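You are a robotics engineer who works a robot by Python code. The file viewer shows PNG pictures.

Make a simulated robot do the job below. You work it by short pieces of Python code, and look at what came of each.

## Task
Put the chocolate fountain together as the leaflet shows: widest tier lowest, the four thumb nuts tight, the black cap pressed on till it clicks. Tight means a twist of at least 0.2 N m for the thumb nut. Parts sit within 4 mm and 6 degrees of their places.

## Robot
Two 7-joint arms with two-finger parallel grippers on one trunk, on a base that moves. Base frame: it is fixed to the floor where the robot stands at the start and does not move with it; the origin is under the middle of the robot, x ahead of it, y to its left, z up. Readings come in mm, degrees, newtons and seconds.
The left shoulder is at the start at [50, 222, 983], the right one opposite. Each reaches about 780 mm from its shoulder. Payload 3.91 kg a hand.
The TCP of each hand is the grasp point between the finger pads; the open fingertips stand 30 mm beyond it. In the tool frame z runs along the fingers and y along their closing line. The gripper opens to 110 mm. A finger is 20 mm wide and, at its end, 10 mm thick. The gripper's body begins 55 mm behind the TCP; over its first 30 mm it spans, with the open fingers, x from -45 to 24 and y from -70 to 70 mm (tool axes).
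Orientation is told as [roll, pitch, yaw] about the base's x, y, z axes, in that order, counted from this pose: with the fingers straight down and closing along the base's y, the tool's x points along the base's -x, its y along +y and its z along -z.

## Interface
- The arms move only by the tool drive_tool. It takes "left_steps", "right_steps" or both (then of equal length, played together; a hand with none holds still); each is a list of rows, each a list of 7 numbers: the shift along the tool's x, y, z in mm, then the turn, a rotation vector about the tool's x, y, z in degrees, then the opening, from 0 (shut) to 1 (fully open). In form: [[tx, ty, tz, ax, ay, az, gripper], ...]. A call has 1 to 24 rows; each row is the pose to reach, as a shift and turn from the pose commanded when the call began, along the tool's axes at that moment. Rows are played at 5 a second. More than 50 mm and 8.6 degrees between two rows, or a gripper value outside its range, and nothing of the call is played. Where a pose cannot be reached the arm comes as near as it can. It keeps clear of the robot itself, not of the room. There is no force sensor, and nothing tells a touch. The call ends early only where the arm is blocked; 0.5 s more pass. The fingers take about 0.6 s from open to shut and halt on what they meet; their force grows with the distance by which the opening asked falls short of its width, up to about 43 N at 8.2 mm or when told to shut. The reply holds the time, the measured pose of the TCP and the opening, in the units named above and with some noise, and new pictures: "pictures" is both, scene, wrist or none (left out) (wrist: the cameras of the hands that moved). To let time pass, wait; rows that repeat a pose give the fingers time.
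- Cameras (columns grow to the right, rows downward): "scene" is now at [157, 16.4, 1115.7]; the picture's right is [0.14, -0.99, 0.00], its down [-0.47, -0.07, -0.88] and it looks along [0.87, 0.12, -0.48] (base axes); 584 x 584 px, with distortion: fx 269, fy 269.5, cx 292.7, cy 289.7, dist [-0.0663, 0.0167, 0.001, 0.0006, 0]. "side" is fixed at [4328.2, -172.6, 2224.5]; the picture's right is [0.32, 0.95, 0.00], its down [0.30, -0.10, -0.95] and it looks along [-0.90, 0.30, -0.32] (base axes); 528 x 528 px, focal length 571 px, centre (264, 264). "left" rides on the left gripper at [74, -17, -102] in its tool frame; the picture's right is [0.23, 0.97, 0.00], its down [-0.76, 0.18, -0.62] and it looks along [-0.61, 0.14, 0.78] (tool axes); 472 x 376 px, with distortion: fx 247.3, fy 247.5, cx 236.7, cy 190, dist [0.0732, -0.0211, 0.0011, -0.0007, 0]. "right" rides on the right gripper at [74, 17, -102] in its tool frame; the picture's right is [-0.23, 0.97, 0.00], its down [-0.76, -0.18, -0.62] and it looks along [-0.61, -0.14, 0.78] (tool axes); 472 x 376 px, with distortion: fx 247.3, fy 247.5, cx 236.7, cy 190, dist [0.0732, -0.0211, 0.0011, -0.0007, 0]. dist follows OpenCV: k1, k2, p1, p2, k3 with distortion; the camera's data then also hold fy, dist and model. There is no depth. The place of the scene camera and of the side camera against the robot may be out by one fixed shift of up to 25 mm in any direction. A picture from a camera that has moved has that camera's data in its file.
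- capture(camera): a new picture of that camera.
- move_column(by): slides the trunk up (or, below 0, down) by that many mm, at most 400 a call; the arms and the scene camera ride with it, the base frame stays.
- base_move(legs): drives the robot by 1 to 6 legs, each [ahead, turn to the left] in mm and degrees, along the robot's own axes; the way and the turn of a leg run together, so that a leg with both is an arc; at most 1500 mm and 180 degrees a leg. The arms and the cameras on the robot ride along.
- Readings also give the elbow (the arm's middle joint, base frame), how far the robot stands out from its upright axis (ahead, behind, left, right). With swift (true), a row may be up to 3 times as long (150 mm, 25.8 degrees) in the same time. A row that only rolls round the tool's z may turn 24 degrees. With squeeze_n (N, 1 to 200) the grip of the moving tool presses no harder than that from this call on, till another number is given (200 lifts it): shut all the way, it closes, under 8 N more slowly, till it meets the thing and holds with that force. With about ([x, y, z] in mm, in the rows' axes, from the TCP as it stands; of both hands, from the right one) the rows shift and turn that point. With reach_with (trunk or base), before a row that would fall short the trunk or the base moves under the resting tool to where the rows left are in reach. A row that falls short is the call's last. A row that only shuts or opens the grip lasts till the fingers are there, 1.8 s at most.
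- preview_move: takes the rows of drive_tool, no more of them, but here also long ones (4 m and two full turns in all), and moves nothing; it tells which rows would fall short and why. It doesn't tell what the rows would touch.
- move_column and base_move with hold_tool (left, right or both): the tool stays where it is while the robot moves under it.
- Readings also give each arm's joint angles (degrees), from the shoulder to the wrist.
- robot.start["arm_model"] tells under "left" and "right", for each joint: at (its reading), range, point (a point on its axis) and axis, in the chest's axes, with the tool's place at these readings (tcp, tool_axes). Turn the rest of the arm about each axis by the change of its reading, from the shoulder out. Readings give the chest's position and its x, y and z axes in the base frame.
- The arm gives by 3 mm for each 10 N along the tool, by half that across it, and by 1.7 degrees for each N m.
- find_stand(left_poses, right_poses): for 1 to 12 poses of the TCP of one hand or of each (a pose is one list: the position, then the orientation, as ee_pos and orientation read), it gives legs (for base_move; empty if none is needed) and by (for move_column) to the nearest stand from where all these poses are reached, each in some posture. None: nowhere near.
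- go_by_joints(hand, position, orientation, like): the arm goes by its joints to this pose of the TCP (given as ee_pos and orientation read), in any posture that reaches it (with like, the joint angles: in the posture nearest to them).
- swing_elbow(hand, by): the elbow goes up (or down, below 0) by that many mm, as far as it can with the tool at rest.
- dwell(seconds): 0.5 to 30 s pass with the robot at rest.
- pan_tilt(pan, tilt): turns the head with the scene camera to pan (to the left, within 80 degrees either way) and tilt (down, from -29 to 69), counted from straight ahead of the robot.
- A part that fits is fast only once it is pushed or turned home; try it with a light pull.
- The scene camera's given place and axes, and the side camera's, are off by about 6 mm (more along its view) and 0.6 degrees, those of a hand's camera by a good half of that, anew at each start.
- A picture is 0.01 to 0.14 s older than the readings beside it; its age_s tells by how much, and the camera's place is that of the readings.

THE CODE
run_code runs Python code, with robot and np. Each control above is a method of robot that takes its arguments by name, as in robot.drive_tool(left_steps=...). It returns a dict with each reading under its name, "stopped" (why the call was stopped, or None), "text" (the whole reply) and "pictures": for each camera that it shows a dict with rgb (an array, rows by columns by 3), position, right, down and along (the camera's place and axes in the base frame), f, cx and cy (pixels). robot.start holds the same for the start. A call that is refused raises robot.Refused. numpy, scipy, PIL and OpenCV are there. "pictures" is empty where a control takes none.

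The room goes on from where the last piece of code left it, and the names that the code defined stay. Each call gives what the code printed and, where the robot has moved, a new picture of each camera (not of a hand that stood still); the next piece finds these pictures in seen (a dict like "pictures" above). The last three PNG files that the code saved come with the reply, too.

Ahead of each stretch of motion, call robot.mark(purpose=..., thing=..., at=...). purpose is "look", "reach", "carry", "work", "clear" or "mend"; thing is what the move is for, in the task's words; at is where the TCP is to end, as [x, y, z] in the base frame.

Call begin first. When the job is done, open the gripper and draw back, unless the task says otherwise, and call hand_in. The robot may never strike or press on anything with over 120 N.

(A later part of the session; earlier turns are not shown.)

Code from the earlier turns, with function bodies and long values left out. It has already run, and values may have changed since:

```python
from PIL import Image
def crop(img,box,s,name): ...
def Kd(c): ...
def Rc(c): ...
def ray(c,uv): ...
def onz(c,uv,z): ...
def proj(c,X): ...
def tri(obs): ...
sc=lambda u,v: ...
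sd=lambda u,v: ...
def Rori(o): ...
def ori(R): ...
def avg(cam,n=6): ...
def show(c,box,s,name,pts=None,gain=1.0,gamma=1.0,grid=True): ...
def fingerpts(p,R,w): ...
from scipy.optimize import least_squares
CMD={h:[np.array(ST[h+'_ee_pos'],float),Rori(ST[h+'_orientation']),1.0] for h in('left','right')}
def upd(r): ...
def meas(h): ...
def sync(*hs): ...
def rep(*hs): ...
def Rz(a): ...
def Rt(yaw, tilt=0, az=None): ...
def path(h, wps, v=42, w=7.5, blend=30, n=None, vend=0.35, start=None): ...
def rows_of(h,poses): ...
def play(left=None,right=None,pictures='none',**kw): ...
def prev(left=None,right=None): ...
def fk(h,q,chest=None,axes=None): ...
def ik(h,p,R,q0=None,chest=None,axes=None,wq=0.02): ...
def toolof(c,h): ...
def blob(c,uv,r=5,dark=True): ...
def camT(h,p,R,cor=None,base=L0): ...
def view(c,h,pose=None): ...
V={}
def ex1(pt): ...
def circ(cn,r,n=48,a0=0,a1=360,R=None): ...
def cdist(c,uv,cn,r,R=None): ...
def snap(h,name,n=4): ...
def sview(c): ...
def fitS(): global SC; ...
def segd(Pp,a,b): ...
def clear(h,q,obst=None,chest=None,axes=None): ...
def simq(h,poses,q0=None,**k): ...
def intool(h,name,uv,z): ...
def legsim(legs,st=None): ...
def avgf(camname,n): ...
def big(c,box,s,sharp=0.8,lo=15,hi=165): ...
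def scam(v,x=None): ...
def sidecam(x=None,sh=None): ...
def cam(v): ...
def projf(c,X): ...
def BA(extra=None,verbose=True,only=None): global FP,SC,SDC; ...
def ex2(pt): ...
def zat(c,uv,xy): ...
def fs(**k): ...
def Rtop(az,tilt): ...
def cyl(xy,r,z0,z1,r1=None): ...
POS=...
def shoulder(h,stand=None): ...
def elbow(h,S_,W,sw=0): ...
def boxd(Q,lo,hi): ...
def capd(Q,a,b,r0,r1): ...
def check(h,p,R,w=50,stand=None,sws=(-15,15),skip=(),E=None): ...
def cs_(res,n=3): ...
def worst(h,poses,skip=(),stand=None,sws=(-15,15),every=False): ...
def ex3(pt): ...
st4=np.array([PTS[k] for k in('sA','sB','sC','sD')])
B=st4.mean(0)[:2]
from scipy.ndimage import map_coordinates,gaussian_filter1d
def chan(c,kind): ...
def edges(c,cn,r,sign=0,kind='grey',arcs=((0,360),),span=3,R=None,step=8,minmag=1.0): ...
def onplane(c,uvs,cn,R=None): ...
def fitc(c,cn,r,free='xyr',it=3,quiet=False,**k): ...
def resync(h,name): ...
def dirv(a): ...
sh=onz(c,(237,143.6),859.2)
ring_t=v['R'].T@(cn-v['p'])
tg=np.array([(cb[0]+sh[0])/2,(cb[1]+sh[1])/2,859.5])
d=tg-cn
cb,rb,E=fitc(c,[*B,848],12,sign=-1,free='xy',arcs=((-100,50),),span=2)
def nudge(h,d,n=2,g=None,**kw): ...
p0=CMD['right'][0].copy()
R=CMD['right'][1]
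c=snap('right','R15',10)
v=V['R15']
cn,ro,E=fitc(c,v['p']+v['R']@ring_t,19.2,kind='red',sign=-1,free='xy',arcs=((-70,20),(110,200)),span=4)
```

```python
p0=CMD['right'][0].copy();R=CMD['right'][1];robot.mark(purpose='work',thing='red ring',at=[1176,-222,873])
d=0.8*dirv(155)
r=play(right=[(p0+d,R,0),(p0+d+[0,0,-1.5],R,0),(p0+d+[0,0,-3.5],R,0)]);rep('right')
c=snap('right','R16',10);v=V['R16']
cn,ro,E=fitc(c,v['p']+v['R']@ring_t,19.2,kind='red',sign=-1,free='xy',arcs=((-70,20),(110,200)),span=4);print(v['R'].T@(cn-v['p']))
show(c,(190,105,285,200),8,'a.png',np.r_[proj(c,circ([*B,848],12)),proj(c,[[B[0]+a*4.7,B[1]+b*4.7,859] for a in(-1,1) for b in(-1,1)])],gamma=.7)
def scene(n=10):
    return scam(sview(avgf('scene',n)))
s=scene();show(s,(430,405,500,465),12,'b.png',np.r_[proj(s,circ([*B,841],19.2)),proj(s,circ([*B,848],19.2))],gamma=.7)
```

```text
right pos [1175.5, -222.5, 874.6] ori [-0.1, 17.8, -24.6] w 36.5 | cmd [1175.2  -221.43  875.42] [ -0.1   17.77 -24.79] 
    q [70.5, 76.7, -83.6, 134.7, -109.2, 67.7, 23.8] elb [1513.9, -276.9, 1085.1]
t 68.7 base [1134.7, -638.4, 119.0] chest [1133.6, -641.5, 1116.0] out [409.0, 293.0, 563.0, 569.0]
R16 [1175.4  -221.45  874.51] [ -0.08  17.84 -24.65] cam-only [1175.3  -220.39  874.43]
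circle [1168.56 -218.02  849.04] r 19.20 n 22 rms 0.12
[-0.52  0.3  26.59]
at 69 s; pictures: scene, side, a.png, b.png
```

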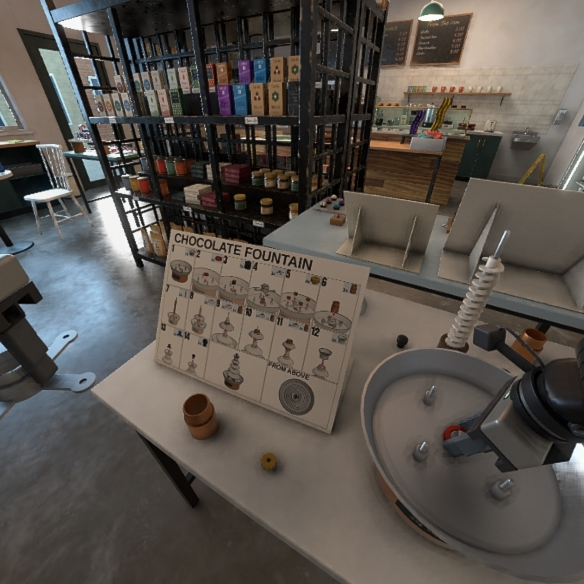

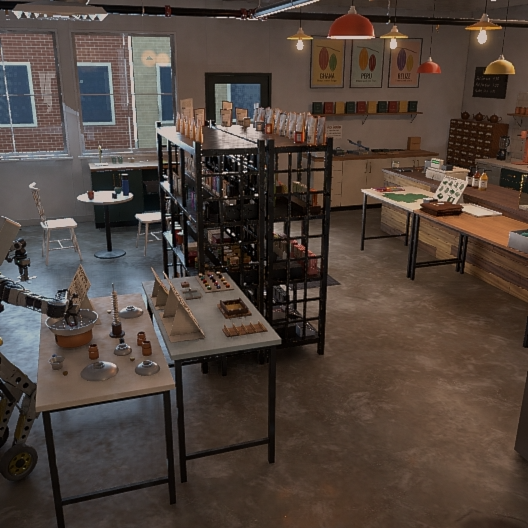

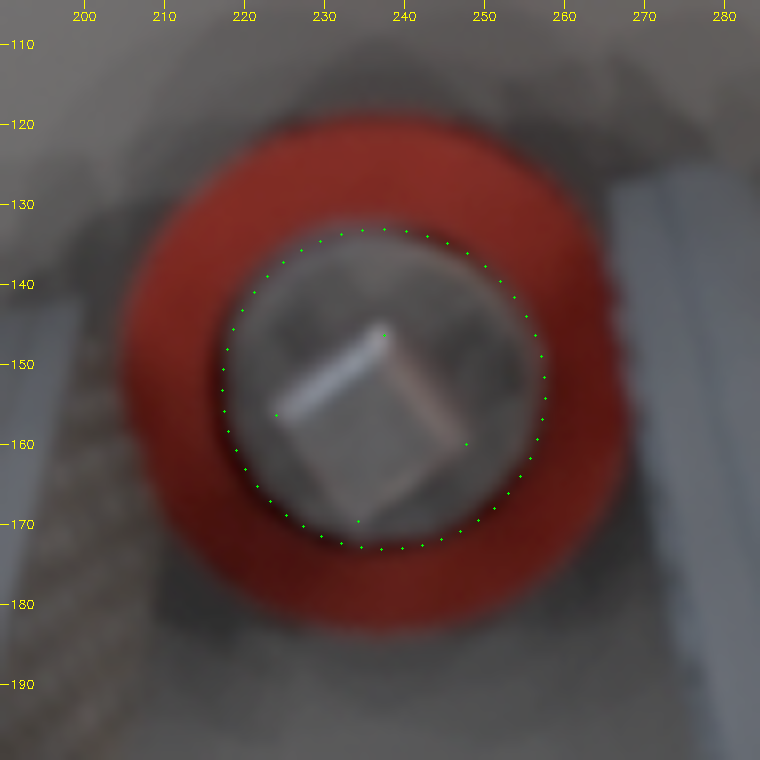

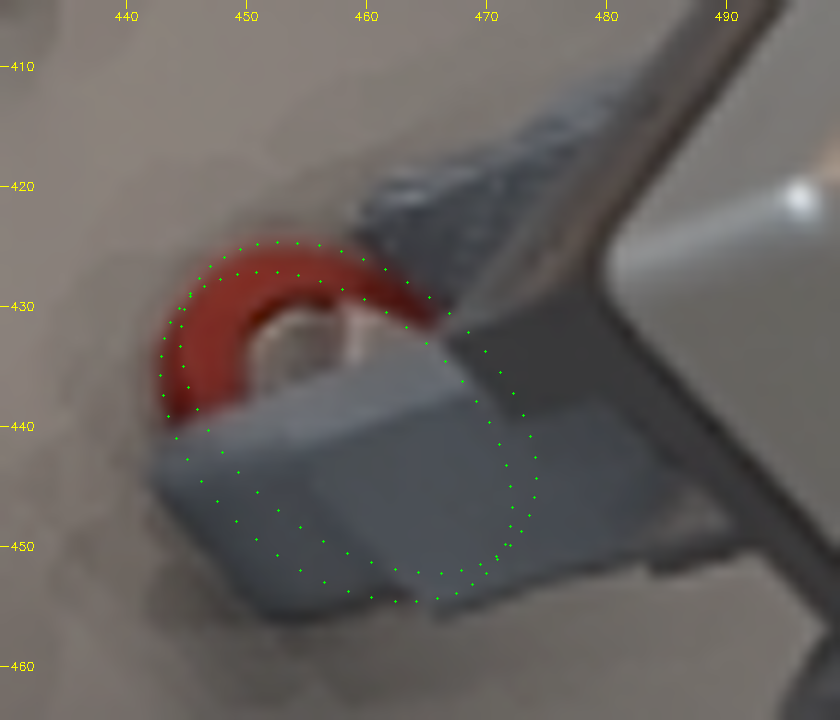

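```python
p0=CMD['right'][0].copy();R=CMD['right'][1]
robot.mark(purpose='clear',thing='red ring',at=[1180,-220,920])
r=play(right=[(p0,R,0.44)],squeeze_n=200)
resync('right','R16')
Rc_=Rt(-97);cp=np.array([*POS['coupl'],780.])
Rp=path('right',[(CMD['right'][0]+[3,0,50],R,0.44),([1250,-110,945],Rtop(125,8),0.44),([1280,10,890],Rc_,0.42),(cp+[0,0,50],Rc_,0.42)],v=40,blend=25)
worst('right',Rp,sws=(-10,10));r=prev(right=Rp+[(cp,Rc_,.42)]);print(cs_(check('right',cp,Rc_,46,skip=['coupl'])))
robot.mark(purpose='reach',thing='black coupling',at=[1275,35,780])
if 'every row' in r['text']:
    r=play(right=Rp);rep('right')
    c=snap('right','R17',12)
    show(c,(185,50,295,160),9,'a.png',proj(c,circ([*POS['coupl'],768],12)),gain=2,gamma=.7)
    s=scene();show(s,(430,405,500,465),10,'b.png',np.r_[proj(s,circ([*B,841],19.2)),proj(s,circ([*B,848],19.2))],gamma=.7)
```

```text
d 259..535 pitch 92 | bowl:fing 15@7 studs:fing 20@0 auger:body 25@13 coupl:fing 34@13 small:fing 44@13
PREVIEW every row is in reach
d546 pitch81 small:fing 25 auger:body 25 holder:body 27
right pos [1277.9, 32.1, 828.3] ori [-0.1, 0.1, -97.3] w 46.5 | cmd [1275.2   35.   830. ] [  0.   0. -97.] 
    q [72.3, 53.8, -78.9, 58.0, -97.0, 81.6, 40.0] elb [1417.9, -219.0, 1063.6]
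t 72.6 base [1134.7, -638.4, 119.0] chest [1132.9, -640.2, 1117.2] out [592.0, 293.0, 563.0, 534.0]
R17 [1278.29   32.57  828.43] [ -0.08   0.07 -97.29] cam-only [1278.68   33.05  828.55]
at 73 s; pictures: scene, right, side, a.png, b.png
```

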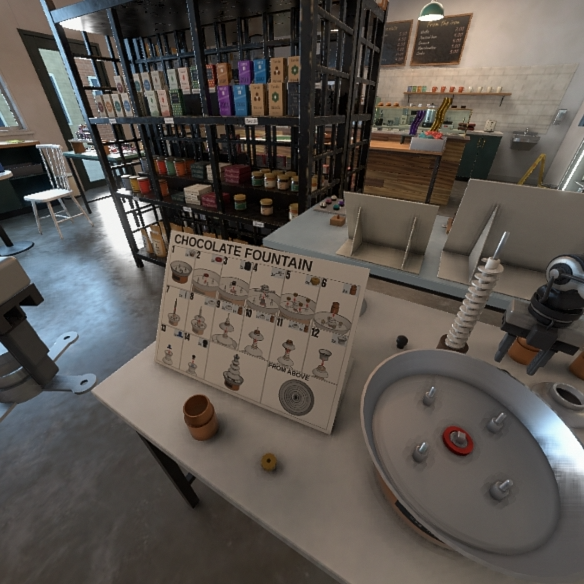

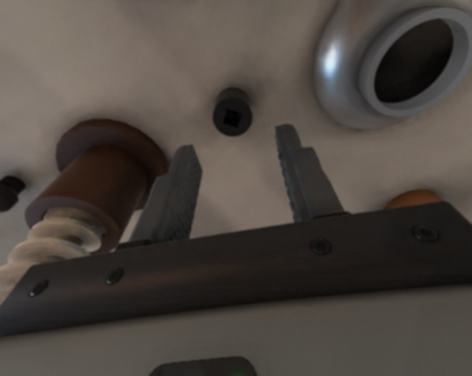

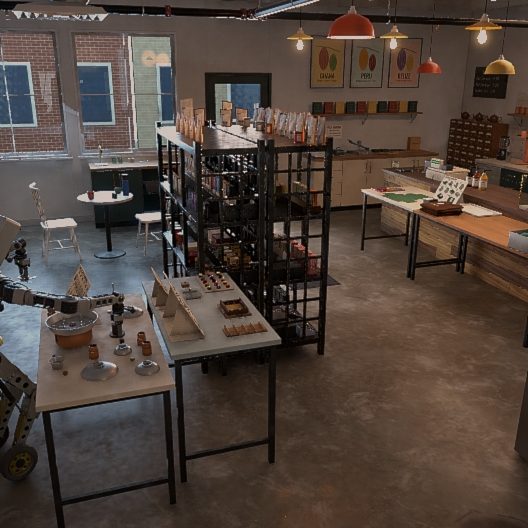

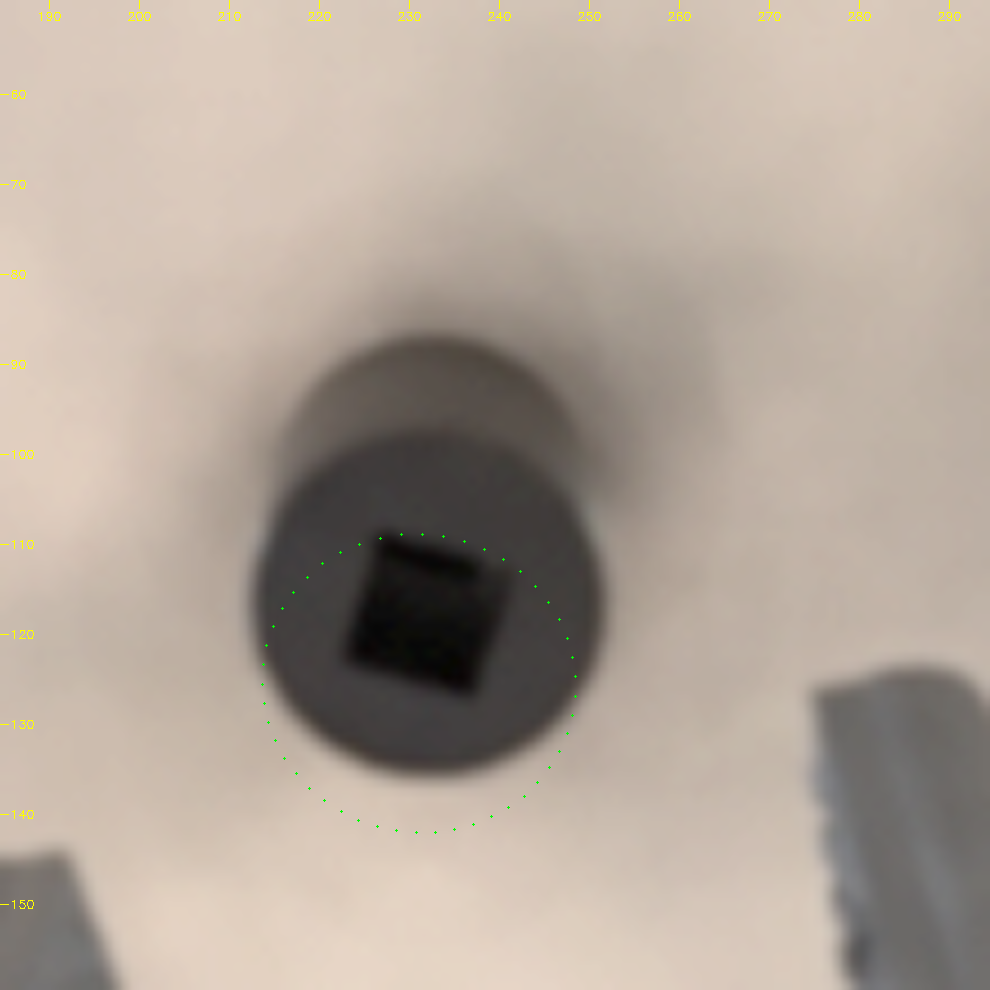

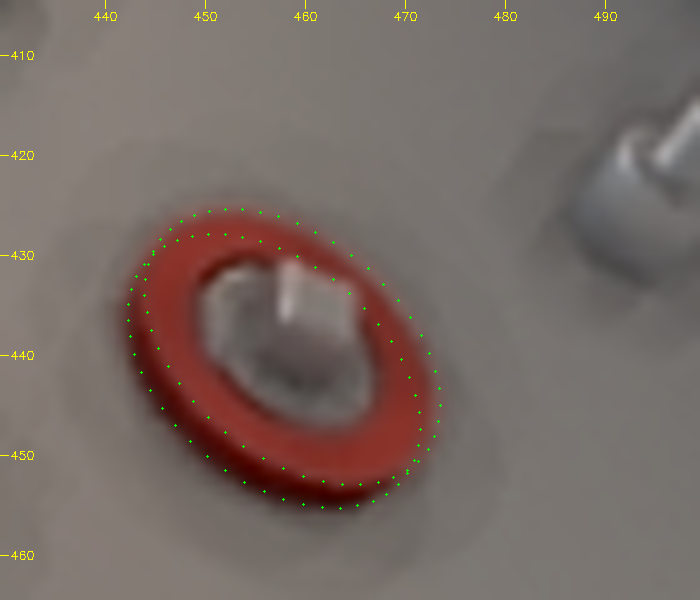

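```python
c=cam('R17');c8=cam('R8')
sq=[(226.4,108.0),(241.6,112.3),(237.4,127.4),(222.3,122.9)]
X,e=tri([(c,(232,117.8)),(c8,(432.5,82.5))]);print(X,e)
zt=X[2]
ct,rt,E=fitc(c,X,13.5,sign=1,arcs=((170,370),),span=3)
s=least_squares(lambda x:cdist(c,[(232.5,86.3),(224,88.8),(242,89.3)],[*ct[:2],x[0]],rt),[741]);print('bottom z',s.x,s.fun)
q=onplane(c,sq,X);print(q,[np.degrees(np.arctan2(*(q[(i+1)%4]-q[i])[1::-1])).round(1) for i in range(4)],[np.linalg.norm(q[(i+1)%4]-q[i]).round(1) for i in range(4)])
a=show(c,(300,0,472,140),5,None,gamma=.7);b=show(c8,(355,105,455,190),8,None,gamma=.7)
Image.fromarray(a).save('a.png');Image.fromarray(b).save('b.png')
show(c,(0,105,190,300),5,'c.png',gamma=.6)
```

```text
[1277.12   38.37  762.88] [0.0, 0.0]
circle [1277.19   38.44  762.88] r 13.75 n 25 rms 0.03
bottom z [739.31] [ 0.17 -0.17 -0.04]
[[1276.01   46.04  762.88]
 [1284.69   39.71  762.88]
 [1278.19   30.47  762.88]
 [1269.35   37.29  762.88]] [np.float64(-36.2), np.float64(-125.1), np.float64(142.3), np.float64(52.7)] [np.float64(10.7), np.float64(11.3), np.float64(11.2), np.float64(11.0)]
at 73 s; pictures: a.png, b.png, c.png
```

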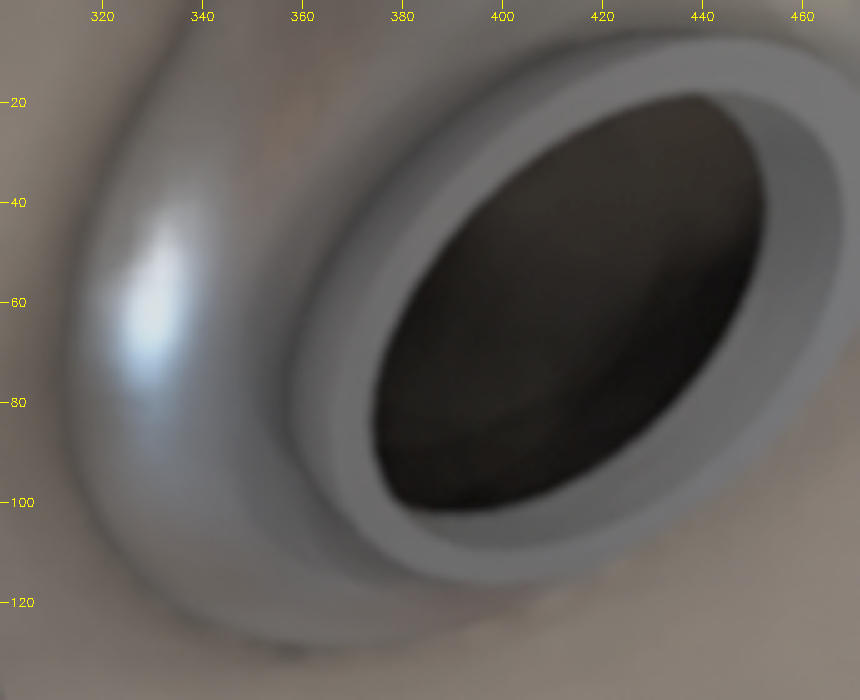

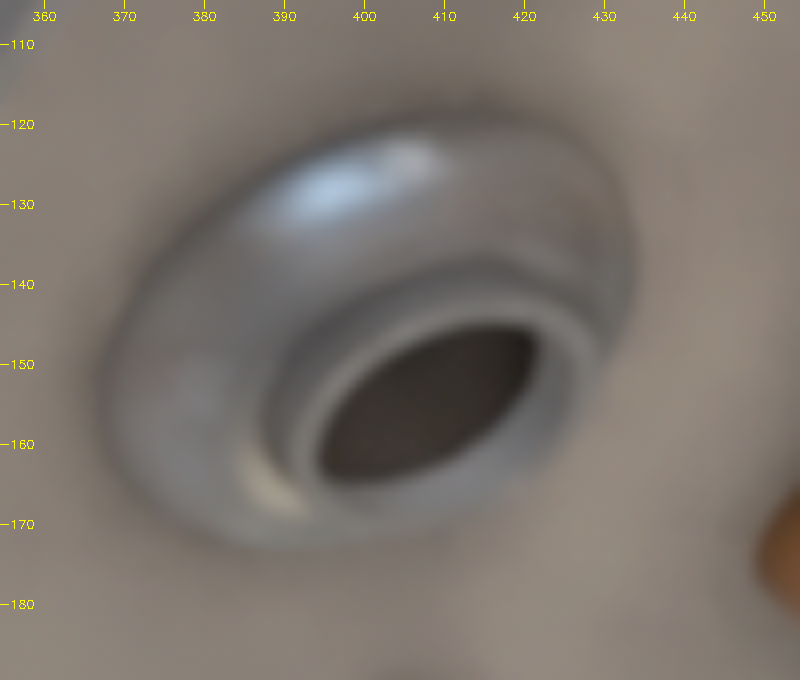

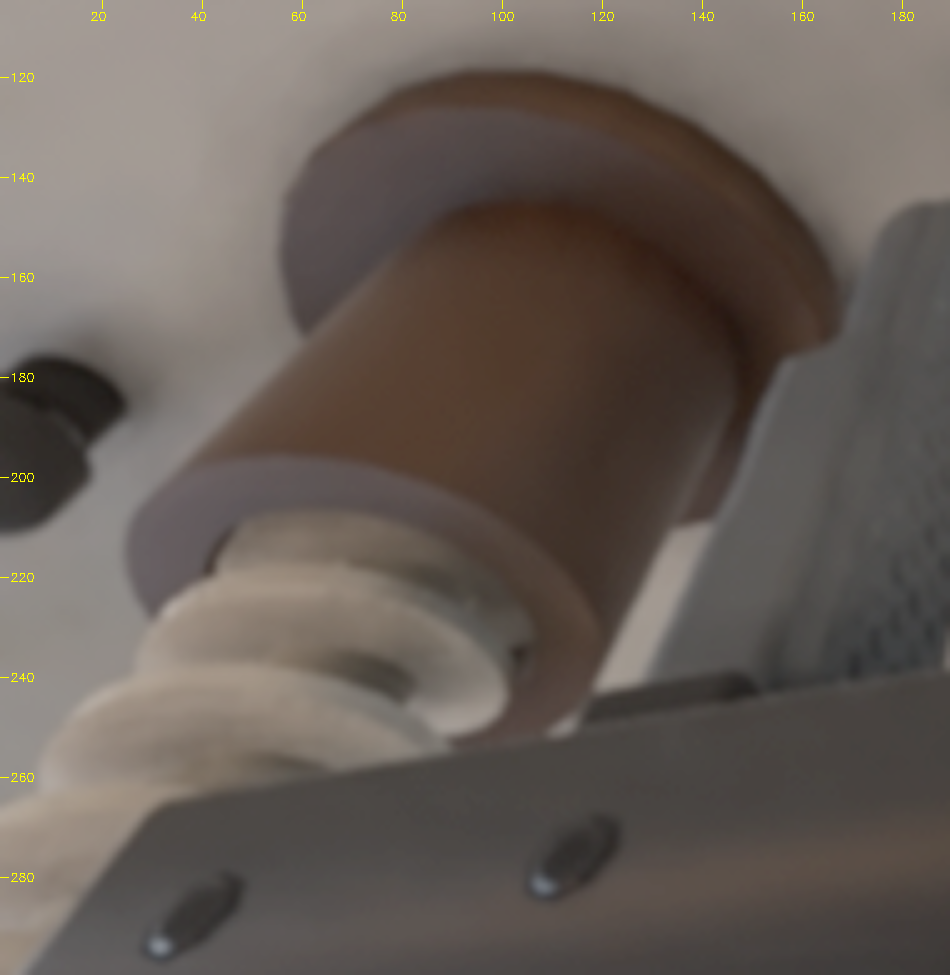

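```python
resync('right','R17')
r=play(right=path('right',[([1277.2,38.4,777.5],Rt(-97),0.40)],v=28));rep('right')
c=snap('right','R18',10);v=V['R18']
ct,rt,E=fitc(c,[1277.2,38.4,763.5],13.7,sign=1,arcs=((200,340),),span=5,free='xy');print('in tool',v['R'].T@(ct-v['p']))
show(c,(185,105,295,215),8,'a.png',E,gain=2,gamma=.7)
```

```text
right pos [1276.6, 36.5, 777.8] ori [-0.1, 0.1, -96.8] w 44.6 | cmd [1277.2   38.4  777.5] [  0.   0. -97.] 
    q [67.6, 49.0, -79.3, 49.7, -97.0, 75.5, 35.9] elb [1394.3, -216.0, 1042.6]
t 73.5 base [1134.7, -638.4, 119.0] chest [1132.9, -640.2, 1117.2] out [598.0, 293.0, 563.0, 535.0]
R18 [1276.48   36.44  776.96] [ -0.08   0.13 -96.76] cam-only [1276.37   36.39  776.12]
circle [1277.53   37.49  763.5 ] r 13.70 n 17 rms 0.04
in tool [ 1.13  0.94 13.46]
at 74 s; pictures: scene, right, side, a.png
```

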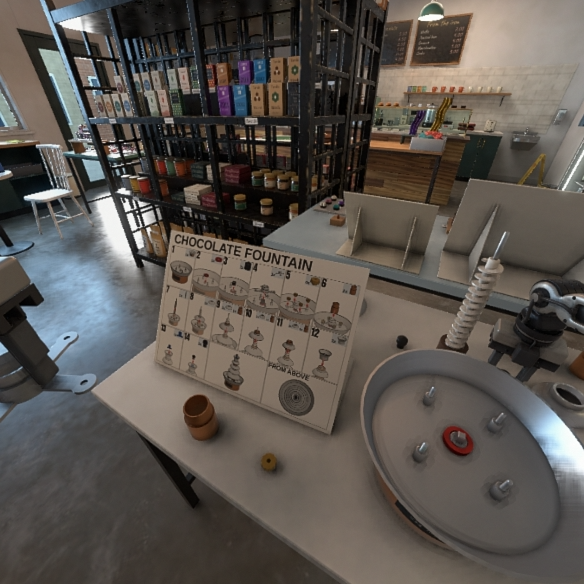

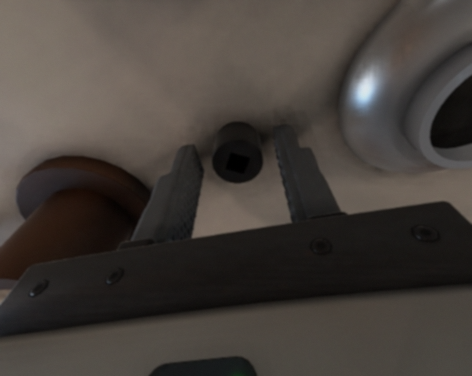

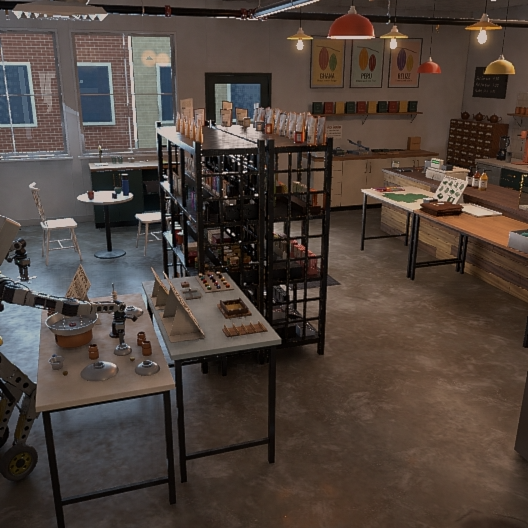

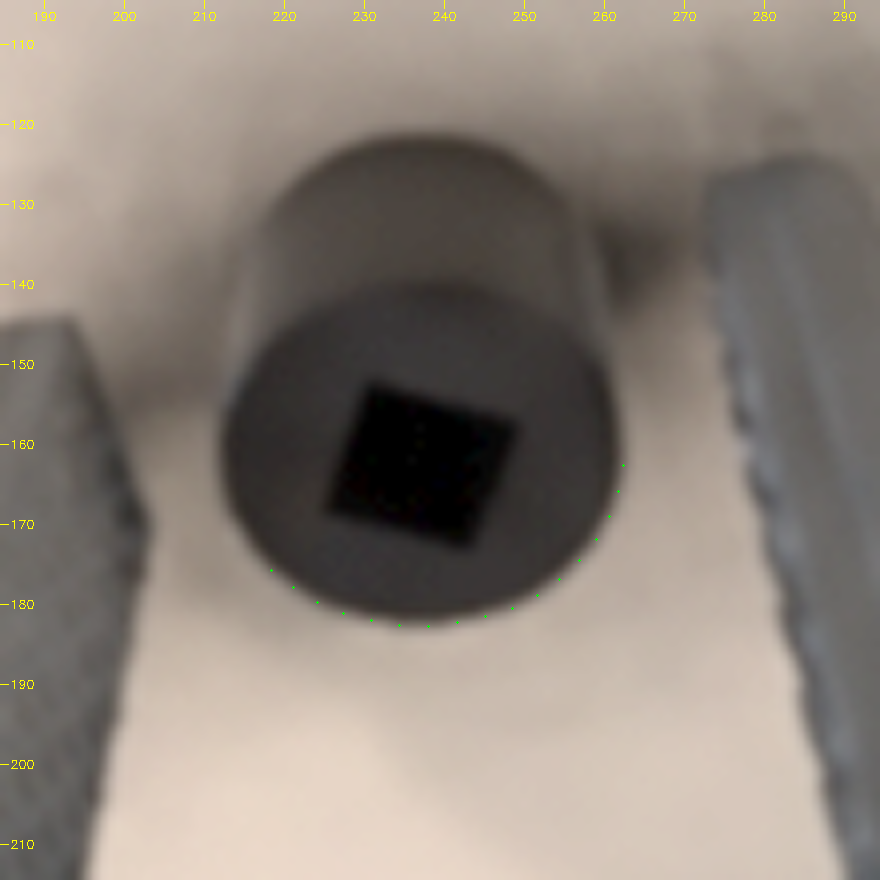

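```python
p=CMD['right'][0]+CMD['right'][1]@[0.6,0.6,0];R=CMD['right'][1]
r=play(right=[(p,R,0.32),(p,R,0.0)]);rep('right')
c=snap('right','R19',12);v=V['R19']
ct,rt,E=fitc(c,[1277.2,38.4,763.5],13.7,sign=1,arcs=((225,315),),span=4,free='xy');print('in tool',v['R'].T@(ct-v['p']))
def fitsq(c,cn,half,ang,sign=1,span=3):
    g=chan(c,'grey');cn=np.array(cn,float);ts=np.arange(-span-1,span+1.01,.25)
    for it in range(3):
        E=[];K=[]
        for k in range(4):
            nv=dirv(ang+90*k);tv=dirv(ang+90*k+90)
            for s_ in np.linspace(-.6,.6,7):
                X=cn+half*(nv+s_*tv);p=projf(c,X)[0];t=projf(c,X+.1*tv)[0]-p;t/=np.linalg.norm(t);nn=np.array([t[1],-t[0]]);nn*=np.sign(nn@(projf(c,X+.1*nv)[0]-p))
                pr=map_coordinates(g,[p[1]+ts*nn[1],p[0]+ts*nn[0]],order=1);d=gaussian_filter1d(pr,2.5,order=1,mode='nearest')*sign;i=4+np.argmax(d[4:-4])
                o=0.5*(d[i-1]-d[i+1])/(d[i-1]-2*d[i]+d[i+1]+1e-12);E.append(p+(ts[i]+.25*np.clip(o,-1,1))*nn);K.append(k)
        W=onplane(c,E,cn);K=np.array(K)
        s=least_squares(lambda x:((W[:,:2]-x[:2])*np.c_[np.cos(np.radians(x[3]+90*K)),np.sin(np.radians(x[3]+90*K))]).sum(1)-x[2],[*cn[:2],half,ang],loss='soft_l1',f_scale=.1)
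        cn[:2]=s.x[:2];half,ang=s.x[2:]
    print('square',cn,'side %.2f ang %.1f rms %.2f'%(2*half,ang,np.sqrt(np.mean(s.fun**2))));return cn,half,ang,np.array(E)
cq,hf,ang,E2=fitsq(c,ct,5.5,53.6)
cpl_t=v['R'].T@(cq-v['p']);cpl_ang=ang-ori(v['R'])[2];print(cpl_t,cpl_ang)
show(c,(185,105,295,215),8,'a.png',np.r_[E,E2],gain=2,gamma=.7)
```

```text
right pos [1277.2, 38.6, 777.9] ori [-0.1, 0.1, -96.8] w 26.2 | cmd [1277.87   38.92  777.5 ] [  0.   0. -97.] 
    q [67.7, 48.6, -79.3, 48.9, -96.9, 75.6, 35.5] elb [1395.5, -217.1, 1041.6]
t 74.6 base [1134.7, -638.4, 119.0] chest [1132.9, -640.2, 1117.2] out [599.0, 293.0, 563.0, 536.0]
R19 [1276.97   38.71  777.71] [ -0.1    0.09 -96.82] cam-only [1276.75   38.82  777.52]
circle [1276.77   37.93  763.5 ] r 13.70 n 11 rms 0.02
in tool [-0.82 -0.09 14.21]
square [1276.73   37.66  763.5 ] side 11.09 ang 52.1 rms 0.08
[-1.1  -0.09 14.21] 148.9609382543
at 75 s; pictures: scene, right, side, a.png
```

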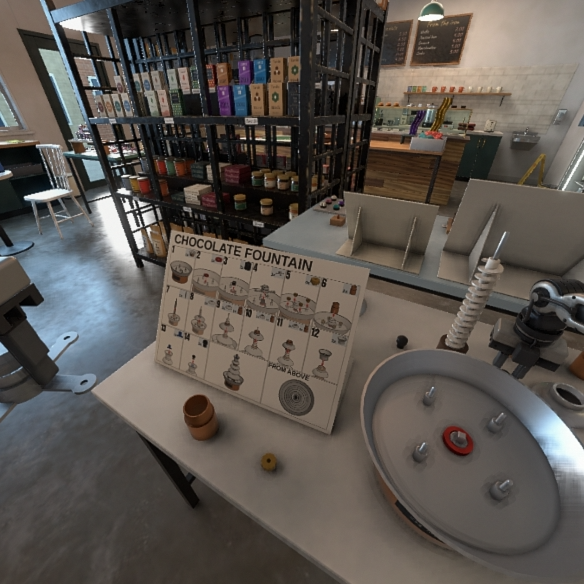

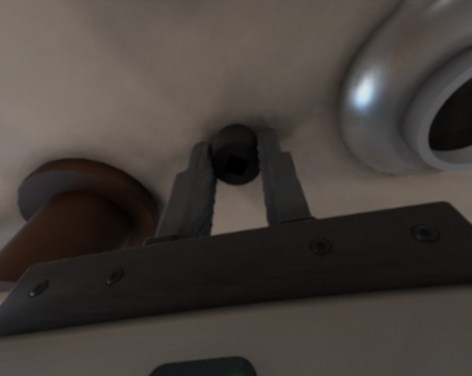

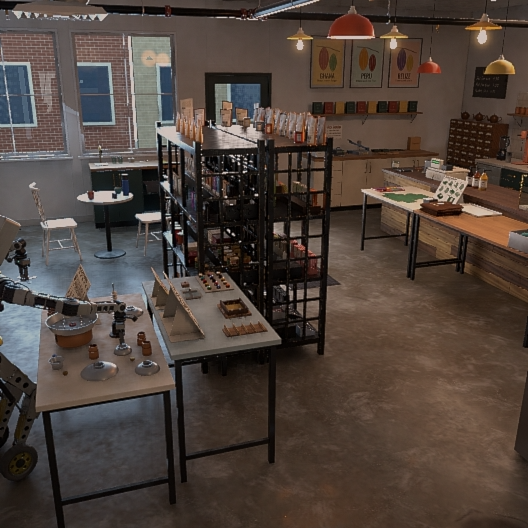

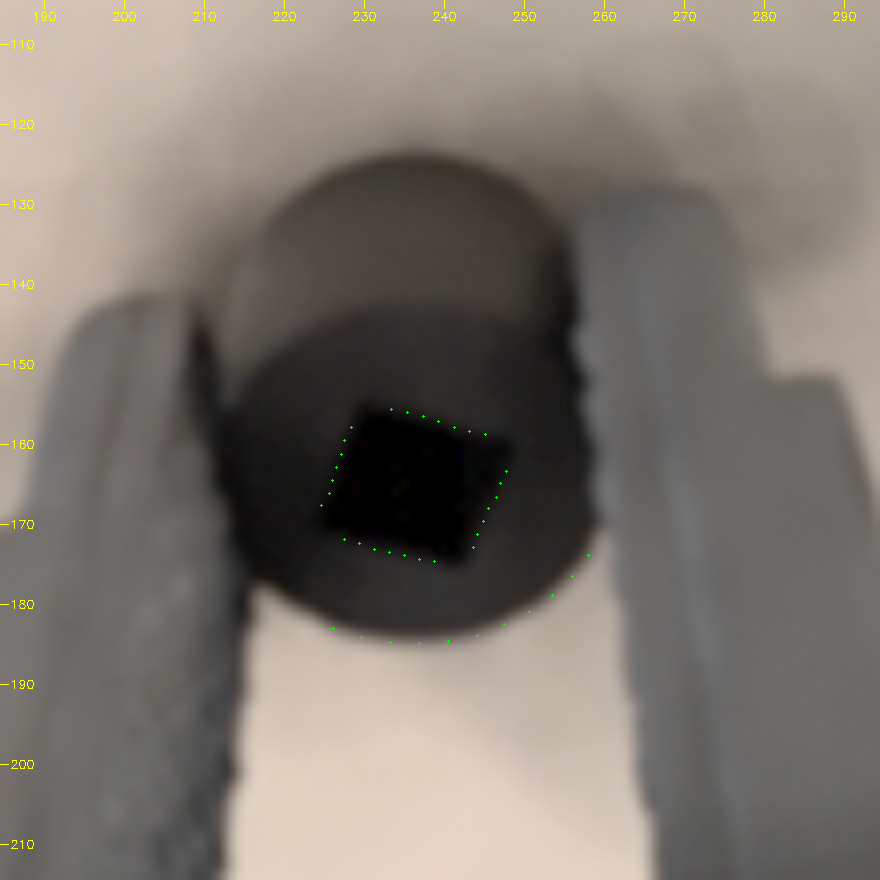

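```python
resync('right','R19');CMD['right'][2]=0
cpl_t=np.array([-1.0,-0.1,14.2]);Rh=Rt(-59.0)
tgt=np.array([1169.1,-217.9,888.])-Rh@cpl_t
Rp=path('right',[([1279,36,830],Rt(-97),0),([1282,5,925],Rt(-92),0),([1240,-110,955],Rt(-75),0),(tgt+[3,3,35],Rh,0),(tgt,Rh,0)],v=40,blend=25)
worst('right',Rp,sws=(-10,10),skip=['coupl']);r=prev(right=Rp)
robot.mark(purpose='carry',thing='black coupling',at=[1169,-218,884])
if 'every row' in r['text']:
    r=play(right=Rp);rep('right')
    c=snap('right','R20',12);v=V['R20']
    cq,hf,ang,E2=fitsq(c,v['p']+v['R']@cpl_t,5.5,90);print(v['R'].T@(cq-v['p']))
    cr_,rr,E=fitc(c,[*B,848.5],19.2,kind='red',sign=-1,free='xy',arcs=((40,200),),span=4)
    show(c,(185,85,295,195),8,'a.png',np.r_[E,E2,proj(c,[[B[0]+a*4.7,B[1]+b*4.7,859] for a in(-1,1) for b in(-1,1)])],gain=1.6,gamma=.7)
    s=scene();show(s,(430,395,510,465),10,'b.png',np.r_[proj(s,circ(cq-[0,0,22.5],13.7)),proj(s,circ([*B,848],19.2))],gamma=.7)
```

```text
d 304..542 pitch 100 | auger:body 25@4 bowl:fing 35@11 studs:fing 37@11 small:fing 43@0 holder:body 46@0
PREVIEW every row is in reach
right pos [1166.1, -216.9, 900.5] ori [0.1, -0.2, -59.1] w 26.2 | cmd [1168.67 -216.99  902.2 ] [  0.   0. -59.] 
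    q [77.1, 62.4, -80.4, 124.6, -95.7, 92.1, 59.6] elb [1454.3, -234.6, 1080.6]
t 77.4 base [1134.8, -638.4, 119.0] chest [1133.8, -640.3, 1114.1] out [457.0, 293.0, 563.0, 539.0]
R20 [1167.08 -216.61  900.34] [  0.13  -0.23 -59.04] cam-only [1168.07 -216.31  900.18]
square [1167.59 -217.54  886.15] side 11.11 ang 90.3 rms 0.05
[-1.01 -0.08 14.2 ]
circle [1168.74 -215.89  848.5 ] r 19.20 n 20 rms 0.44
at 77 s; pictures: scene, right, side, a.png, b.png
```

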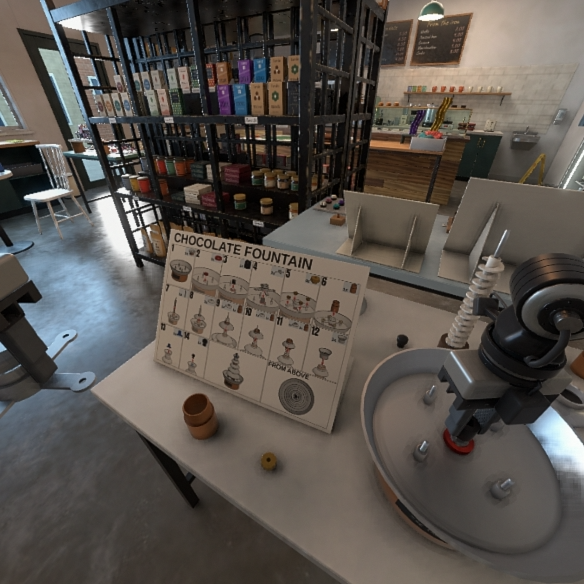

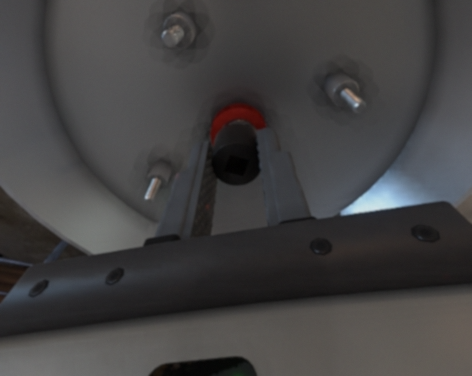

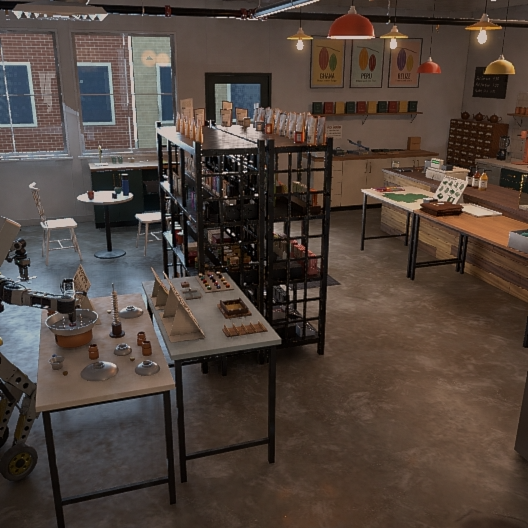

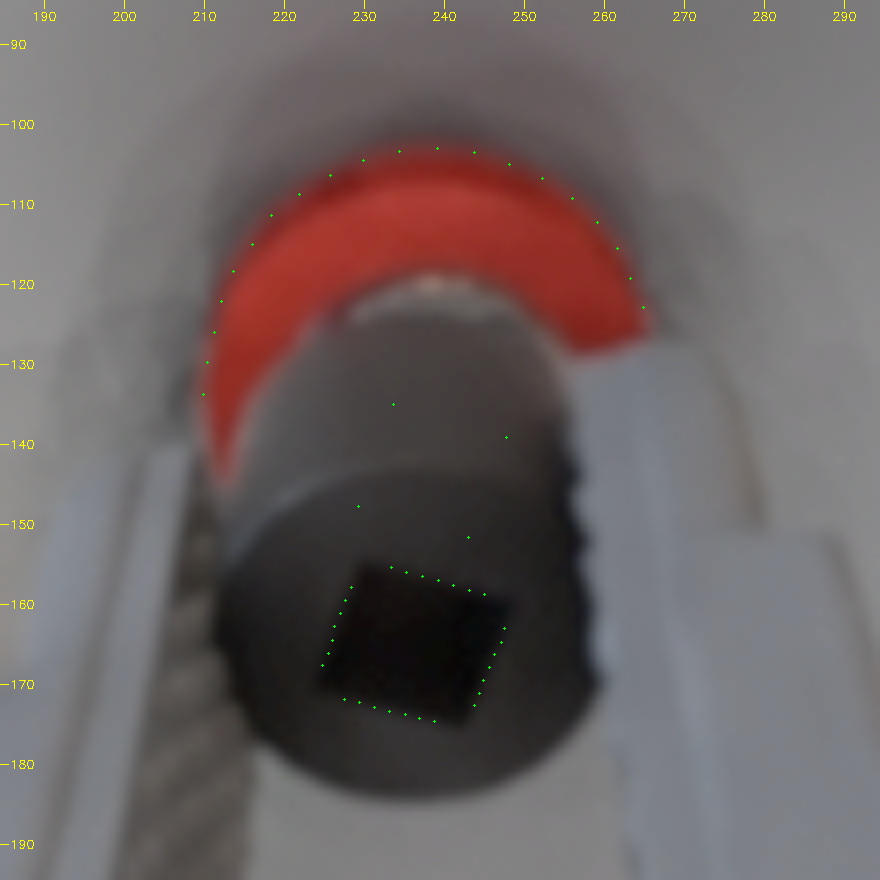

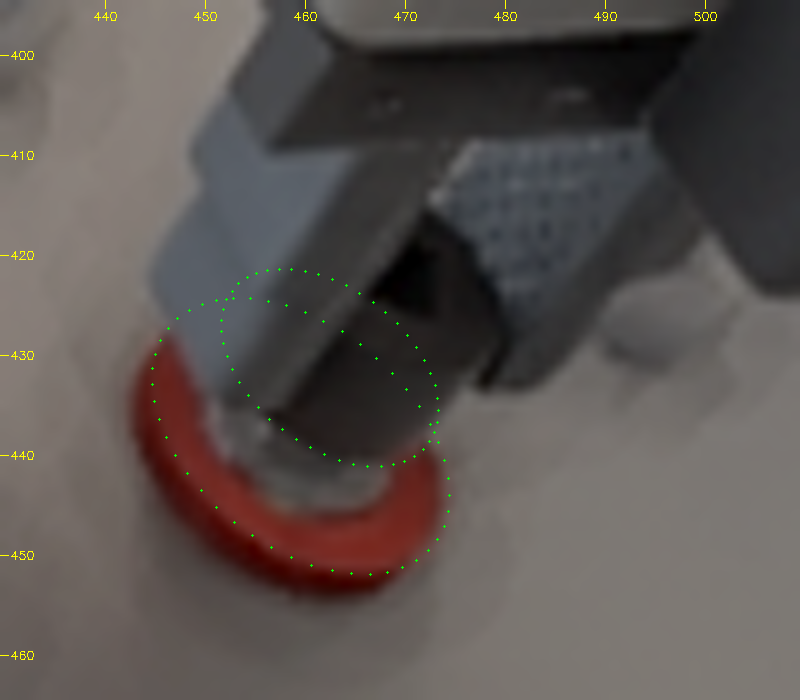

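```python
c=cam('R20')
a1,_,E1=fitc(c,[*B,841.5],19.2,kind='red',sign=-1,free='xy',arcs=((70,175),),span=2)
a2,_,E2=fitc(c,[*B,848.5],19.2,kind='grey',sign=-1,free='xy',arcs=((70,175),),span=2)
a3,_,E3=fitc(c,[*B,848.5],12.3,kind='red',sign=1,free='xy',arcs=((70,160),),span=2)
def studmodel(k,dx=0,dy=0):
    s=st4[k]+[dx,dy,0];return np.r_[circ([*s[:2],857],7.5,24),circ([*s[:2],841.5],7.5,24),circ([*s[:2],874],3,12)]
ims=[]
for k in(3,2,0):
    u=proj(c,[[*st4[k,:2],860]]);ims.append(show(c,(u[0]-25,u[1]-25,u[0]+25,u[1]+25),12,None,proj(c,studmodel(k)),gamma=.8,gain=1.3)[:590,:590])
Image.fromarray(np.hstack(ims)).save('a.png');print('coupling',cq)
```

```text
circle [1169.47 -217.99  841.5 ] r 19.20 n 13 rms 0.14
circle [1169.37 -218.2   848.5 ] r 19.20 n 12 rms 0.10
circle [1169.14 -218.23  848.5 ] r 12.30 n 11 rms 0.11
coupling [1167.59 -217.54  886.15]
at 77 s; pictures: a.png
```

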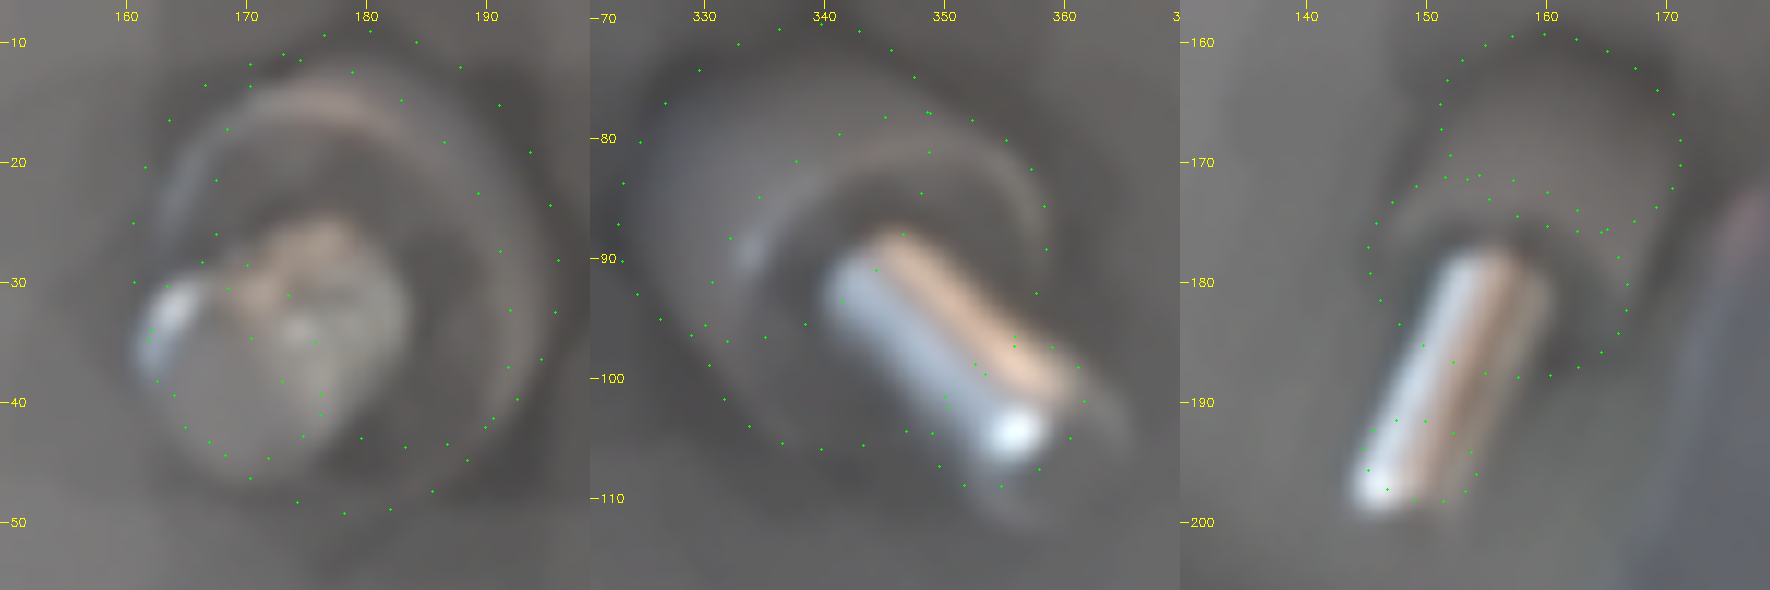

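```python
nudge('right',[1.6,-0.55,-2.0]);rep('right')
def cplcheck(name):
    c=snap('right',name,10);v=V[name]
    cq,hf,ang,E2=fitsq(c,v['p']+v['R']@cpl_t,5.5,90);print('in tool',v['R'].T@(cq-v['p']))
    a1,_,E1=fitc(c,[*B,841.5],19.2,kind='red',sign=-1,free='xy',arcs=((70,175),),span=3)
    a2,_,E3=fitc(c,[*a1[:2],848.5],19.2,kind='grey',sign=-1,free='xy',arcs=((70,175),),span=2)
    print('offset to go',((a1+a2)/2-cq)[:2])
    show(c,(185,85,295,195),7,'a.png',np.r_[E1,E2,E3],gain=1.6,gamma=.7)
cplcheck('R21')
```

```text
right pos [1170.0, -217.7, 898.6] ori [0.1, -0.2, -59.1] w 26.2 | cmd [1170.27 -217.54  900.2 ] [  0.   0. -59.] 
    q [77.0, 62.8, -80.4, 124.8, -95.8, 91.9, 59.4] elb [1456.0, -232.8, 1085.7]
t 78.2 base [1134.7, -638.4, 119.0] chest [1133.8, -640.3, 1114.1] out [457.0, 293.0, 563.0, 541.0]
R21 [1169.25 -217.19  899.16] [  0.12  -0.24 -59.06] cam-only [1168.49 -216.68  899.72]
square [1169.77 -218.13  884.96] side 11.09 ang 90.0 rms 0.06
in tool [-1.02 -0.06 14.2 ]
circle [1169.93 -218.52  841.5 ] r 19.20 n 13 rms 0.16
circle [1169.62 -218.8   848.5 ] r 19.20 n 13 rms 0.13
offset to go [ 0.   -0.53]
at 78 s; pictures: scene, side, a.png
```

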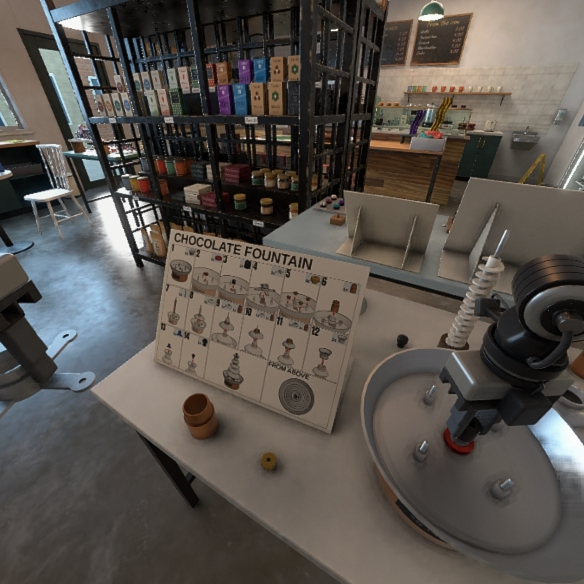

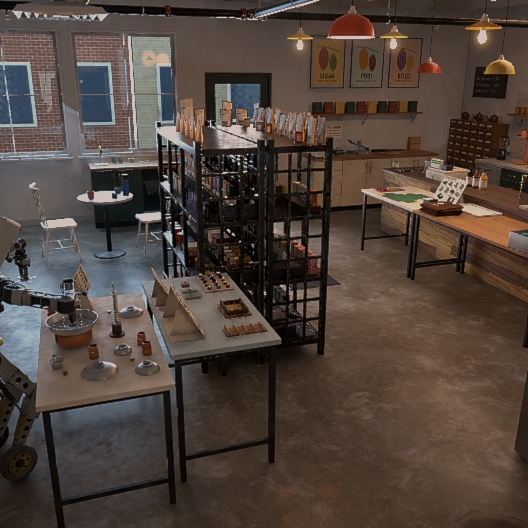

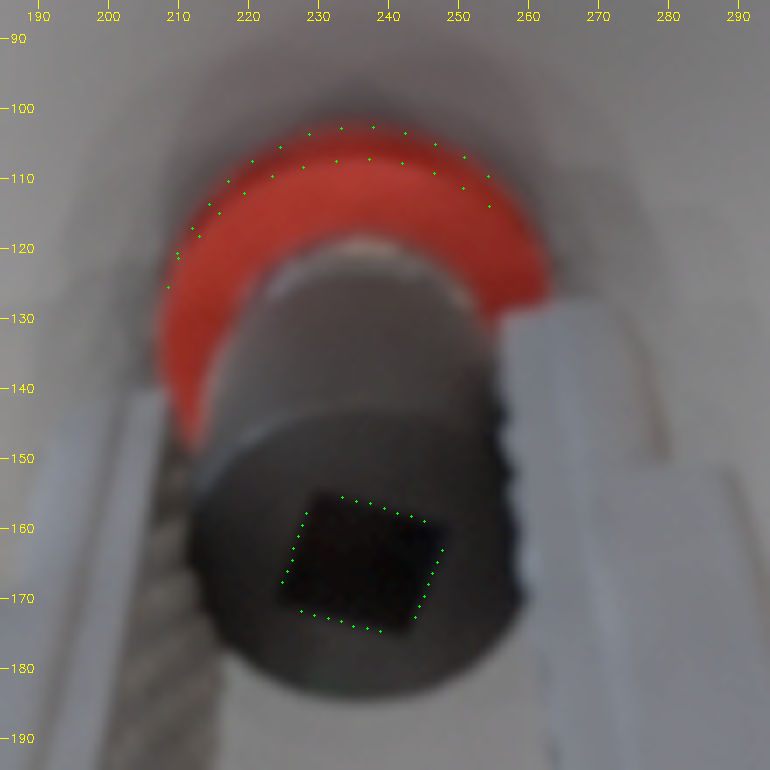

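```python
p0=CMD['right'][0].copy();R=CMD['right'][1]
r=play(right=[(p0+[0,-0.3,-z],R,0) for z in(1.5,3,4.5,6.5,8.5)]);rep('right')
cplcheck('R22')
```

```text
right pos [1167.8, -217.4, 894.0] ori [0.0, -0.5, -59.1] w 26.2 | cmd [1170.27 -217.84  891.7 ] [  0.   0. -59.] 
    q [76.1, 62.7, -80.8, 124.5, -96.6, 91.2, 59.2] elb [1455.1, -237.5, 1080.0]
t 79.4 base [1134.8, -638.4, 119.0] chest [1133.8, -640.6, 1114.1] out [456.0, 293.0, 563.0, 540.0]
R22 [1167.73 -217.62  893.86] [  0.03  -0.46 -59.04] cam-only [1167.65 -217.85  893.72]
square [1168.25 -218.62  879.67] side 11.19 ang 90.4 rms 0.07
in tool [-1.01 -0.07 14.2 ]
circle [1168.38 -218.77  841.5 ] r 19.20 n 13 rms 0.11
circle [1168.3  -218.99  848.5 ] r 19.20 n 12 rms 0.11
offset to go [ 0.09 -0.26]
at 79 s; pictures: scene, right, side, a.png
```

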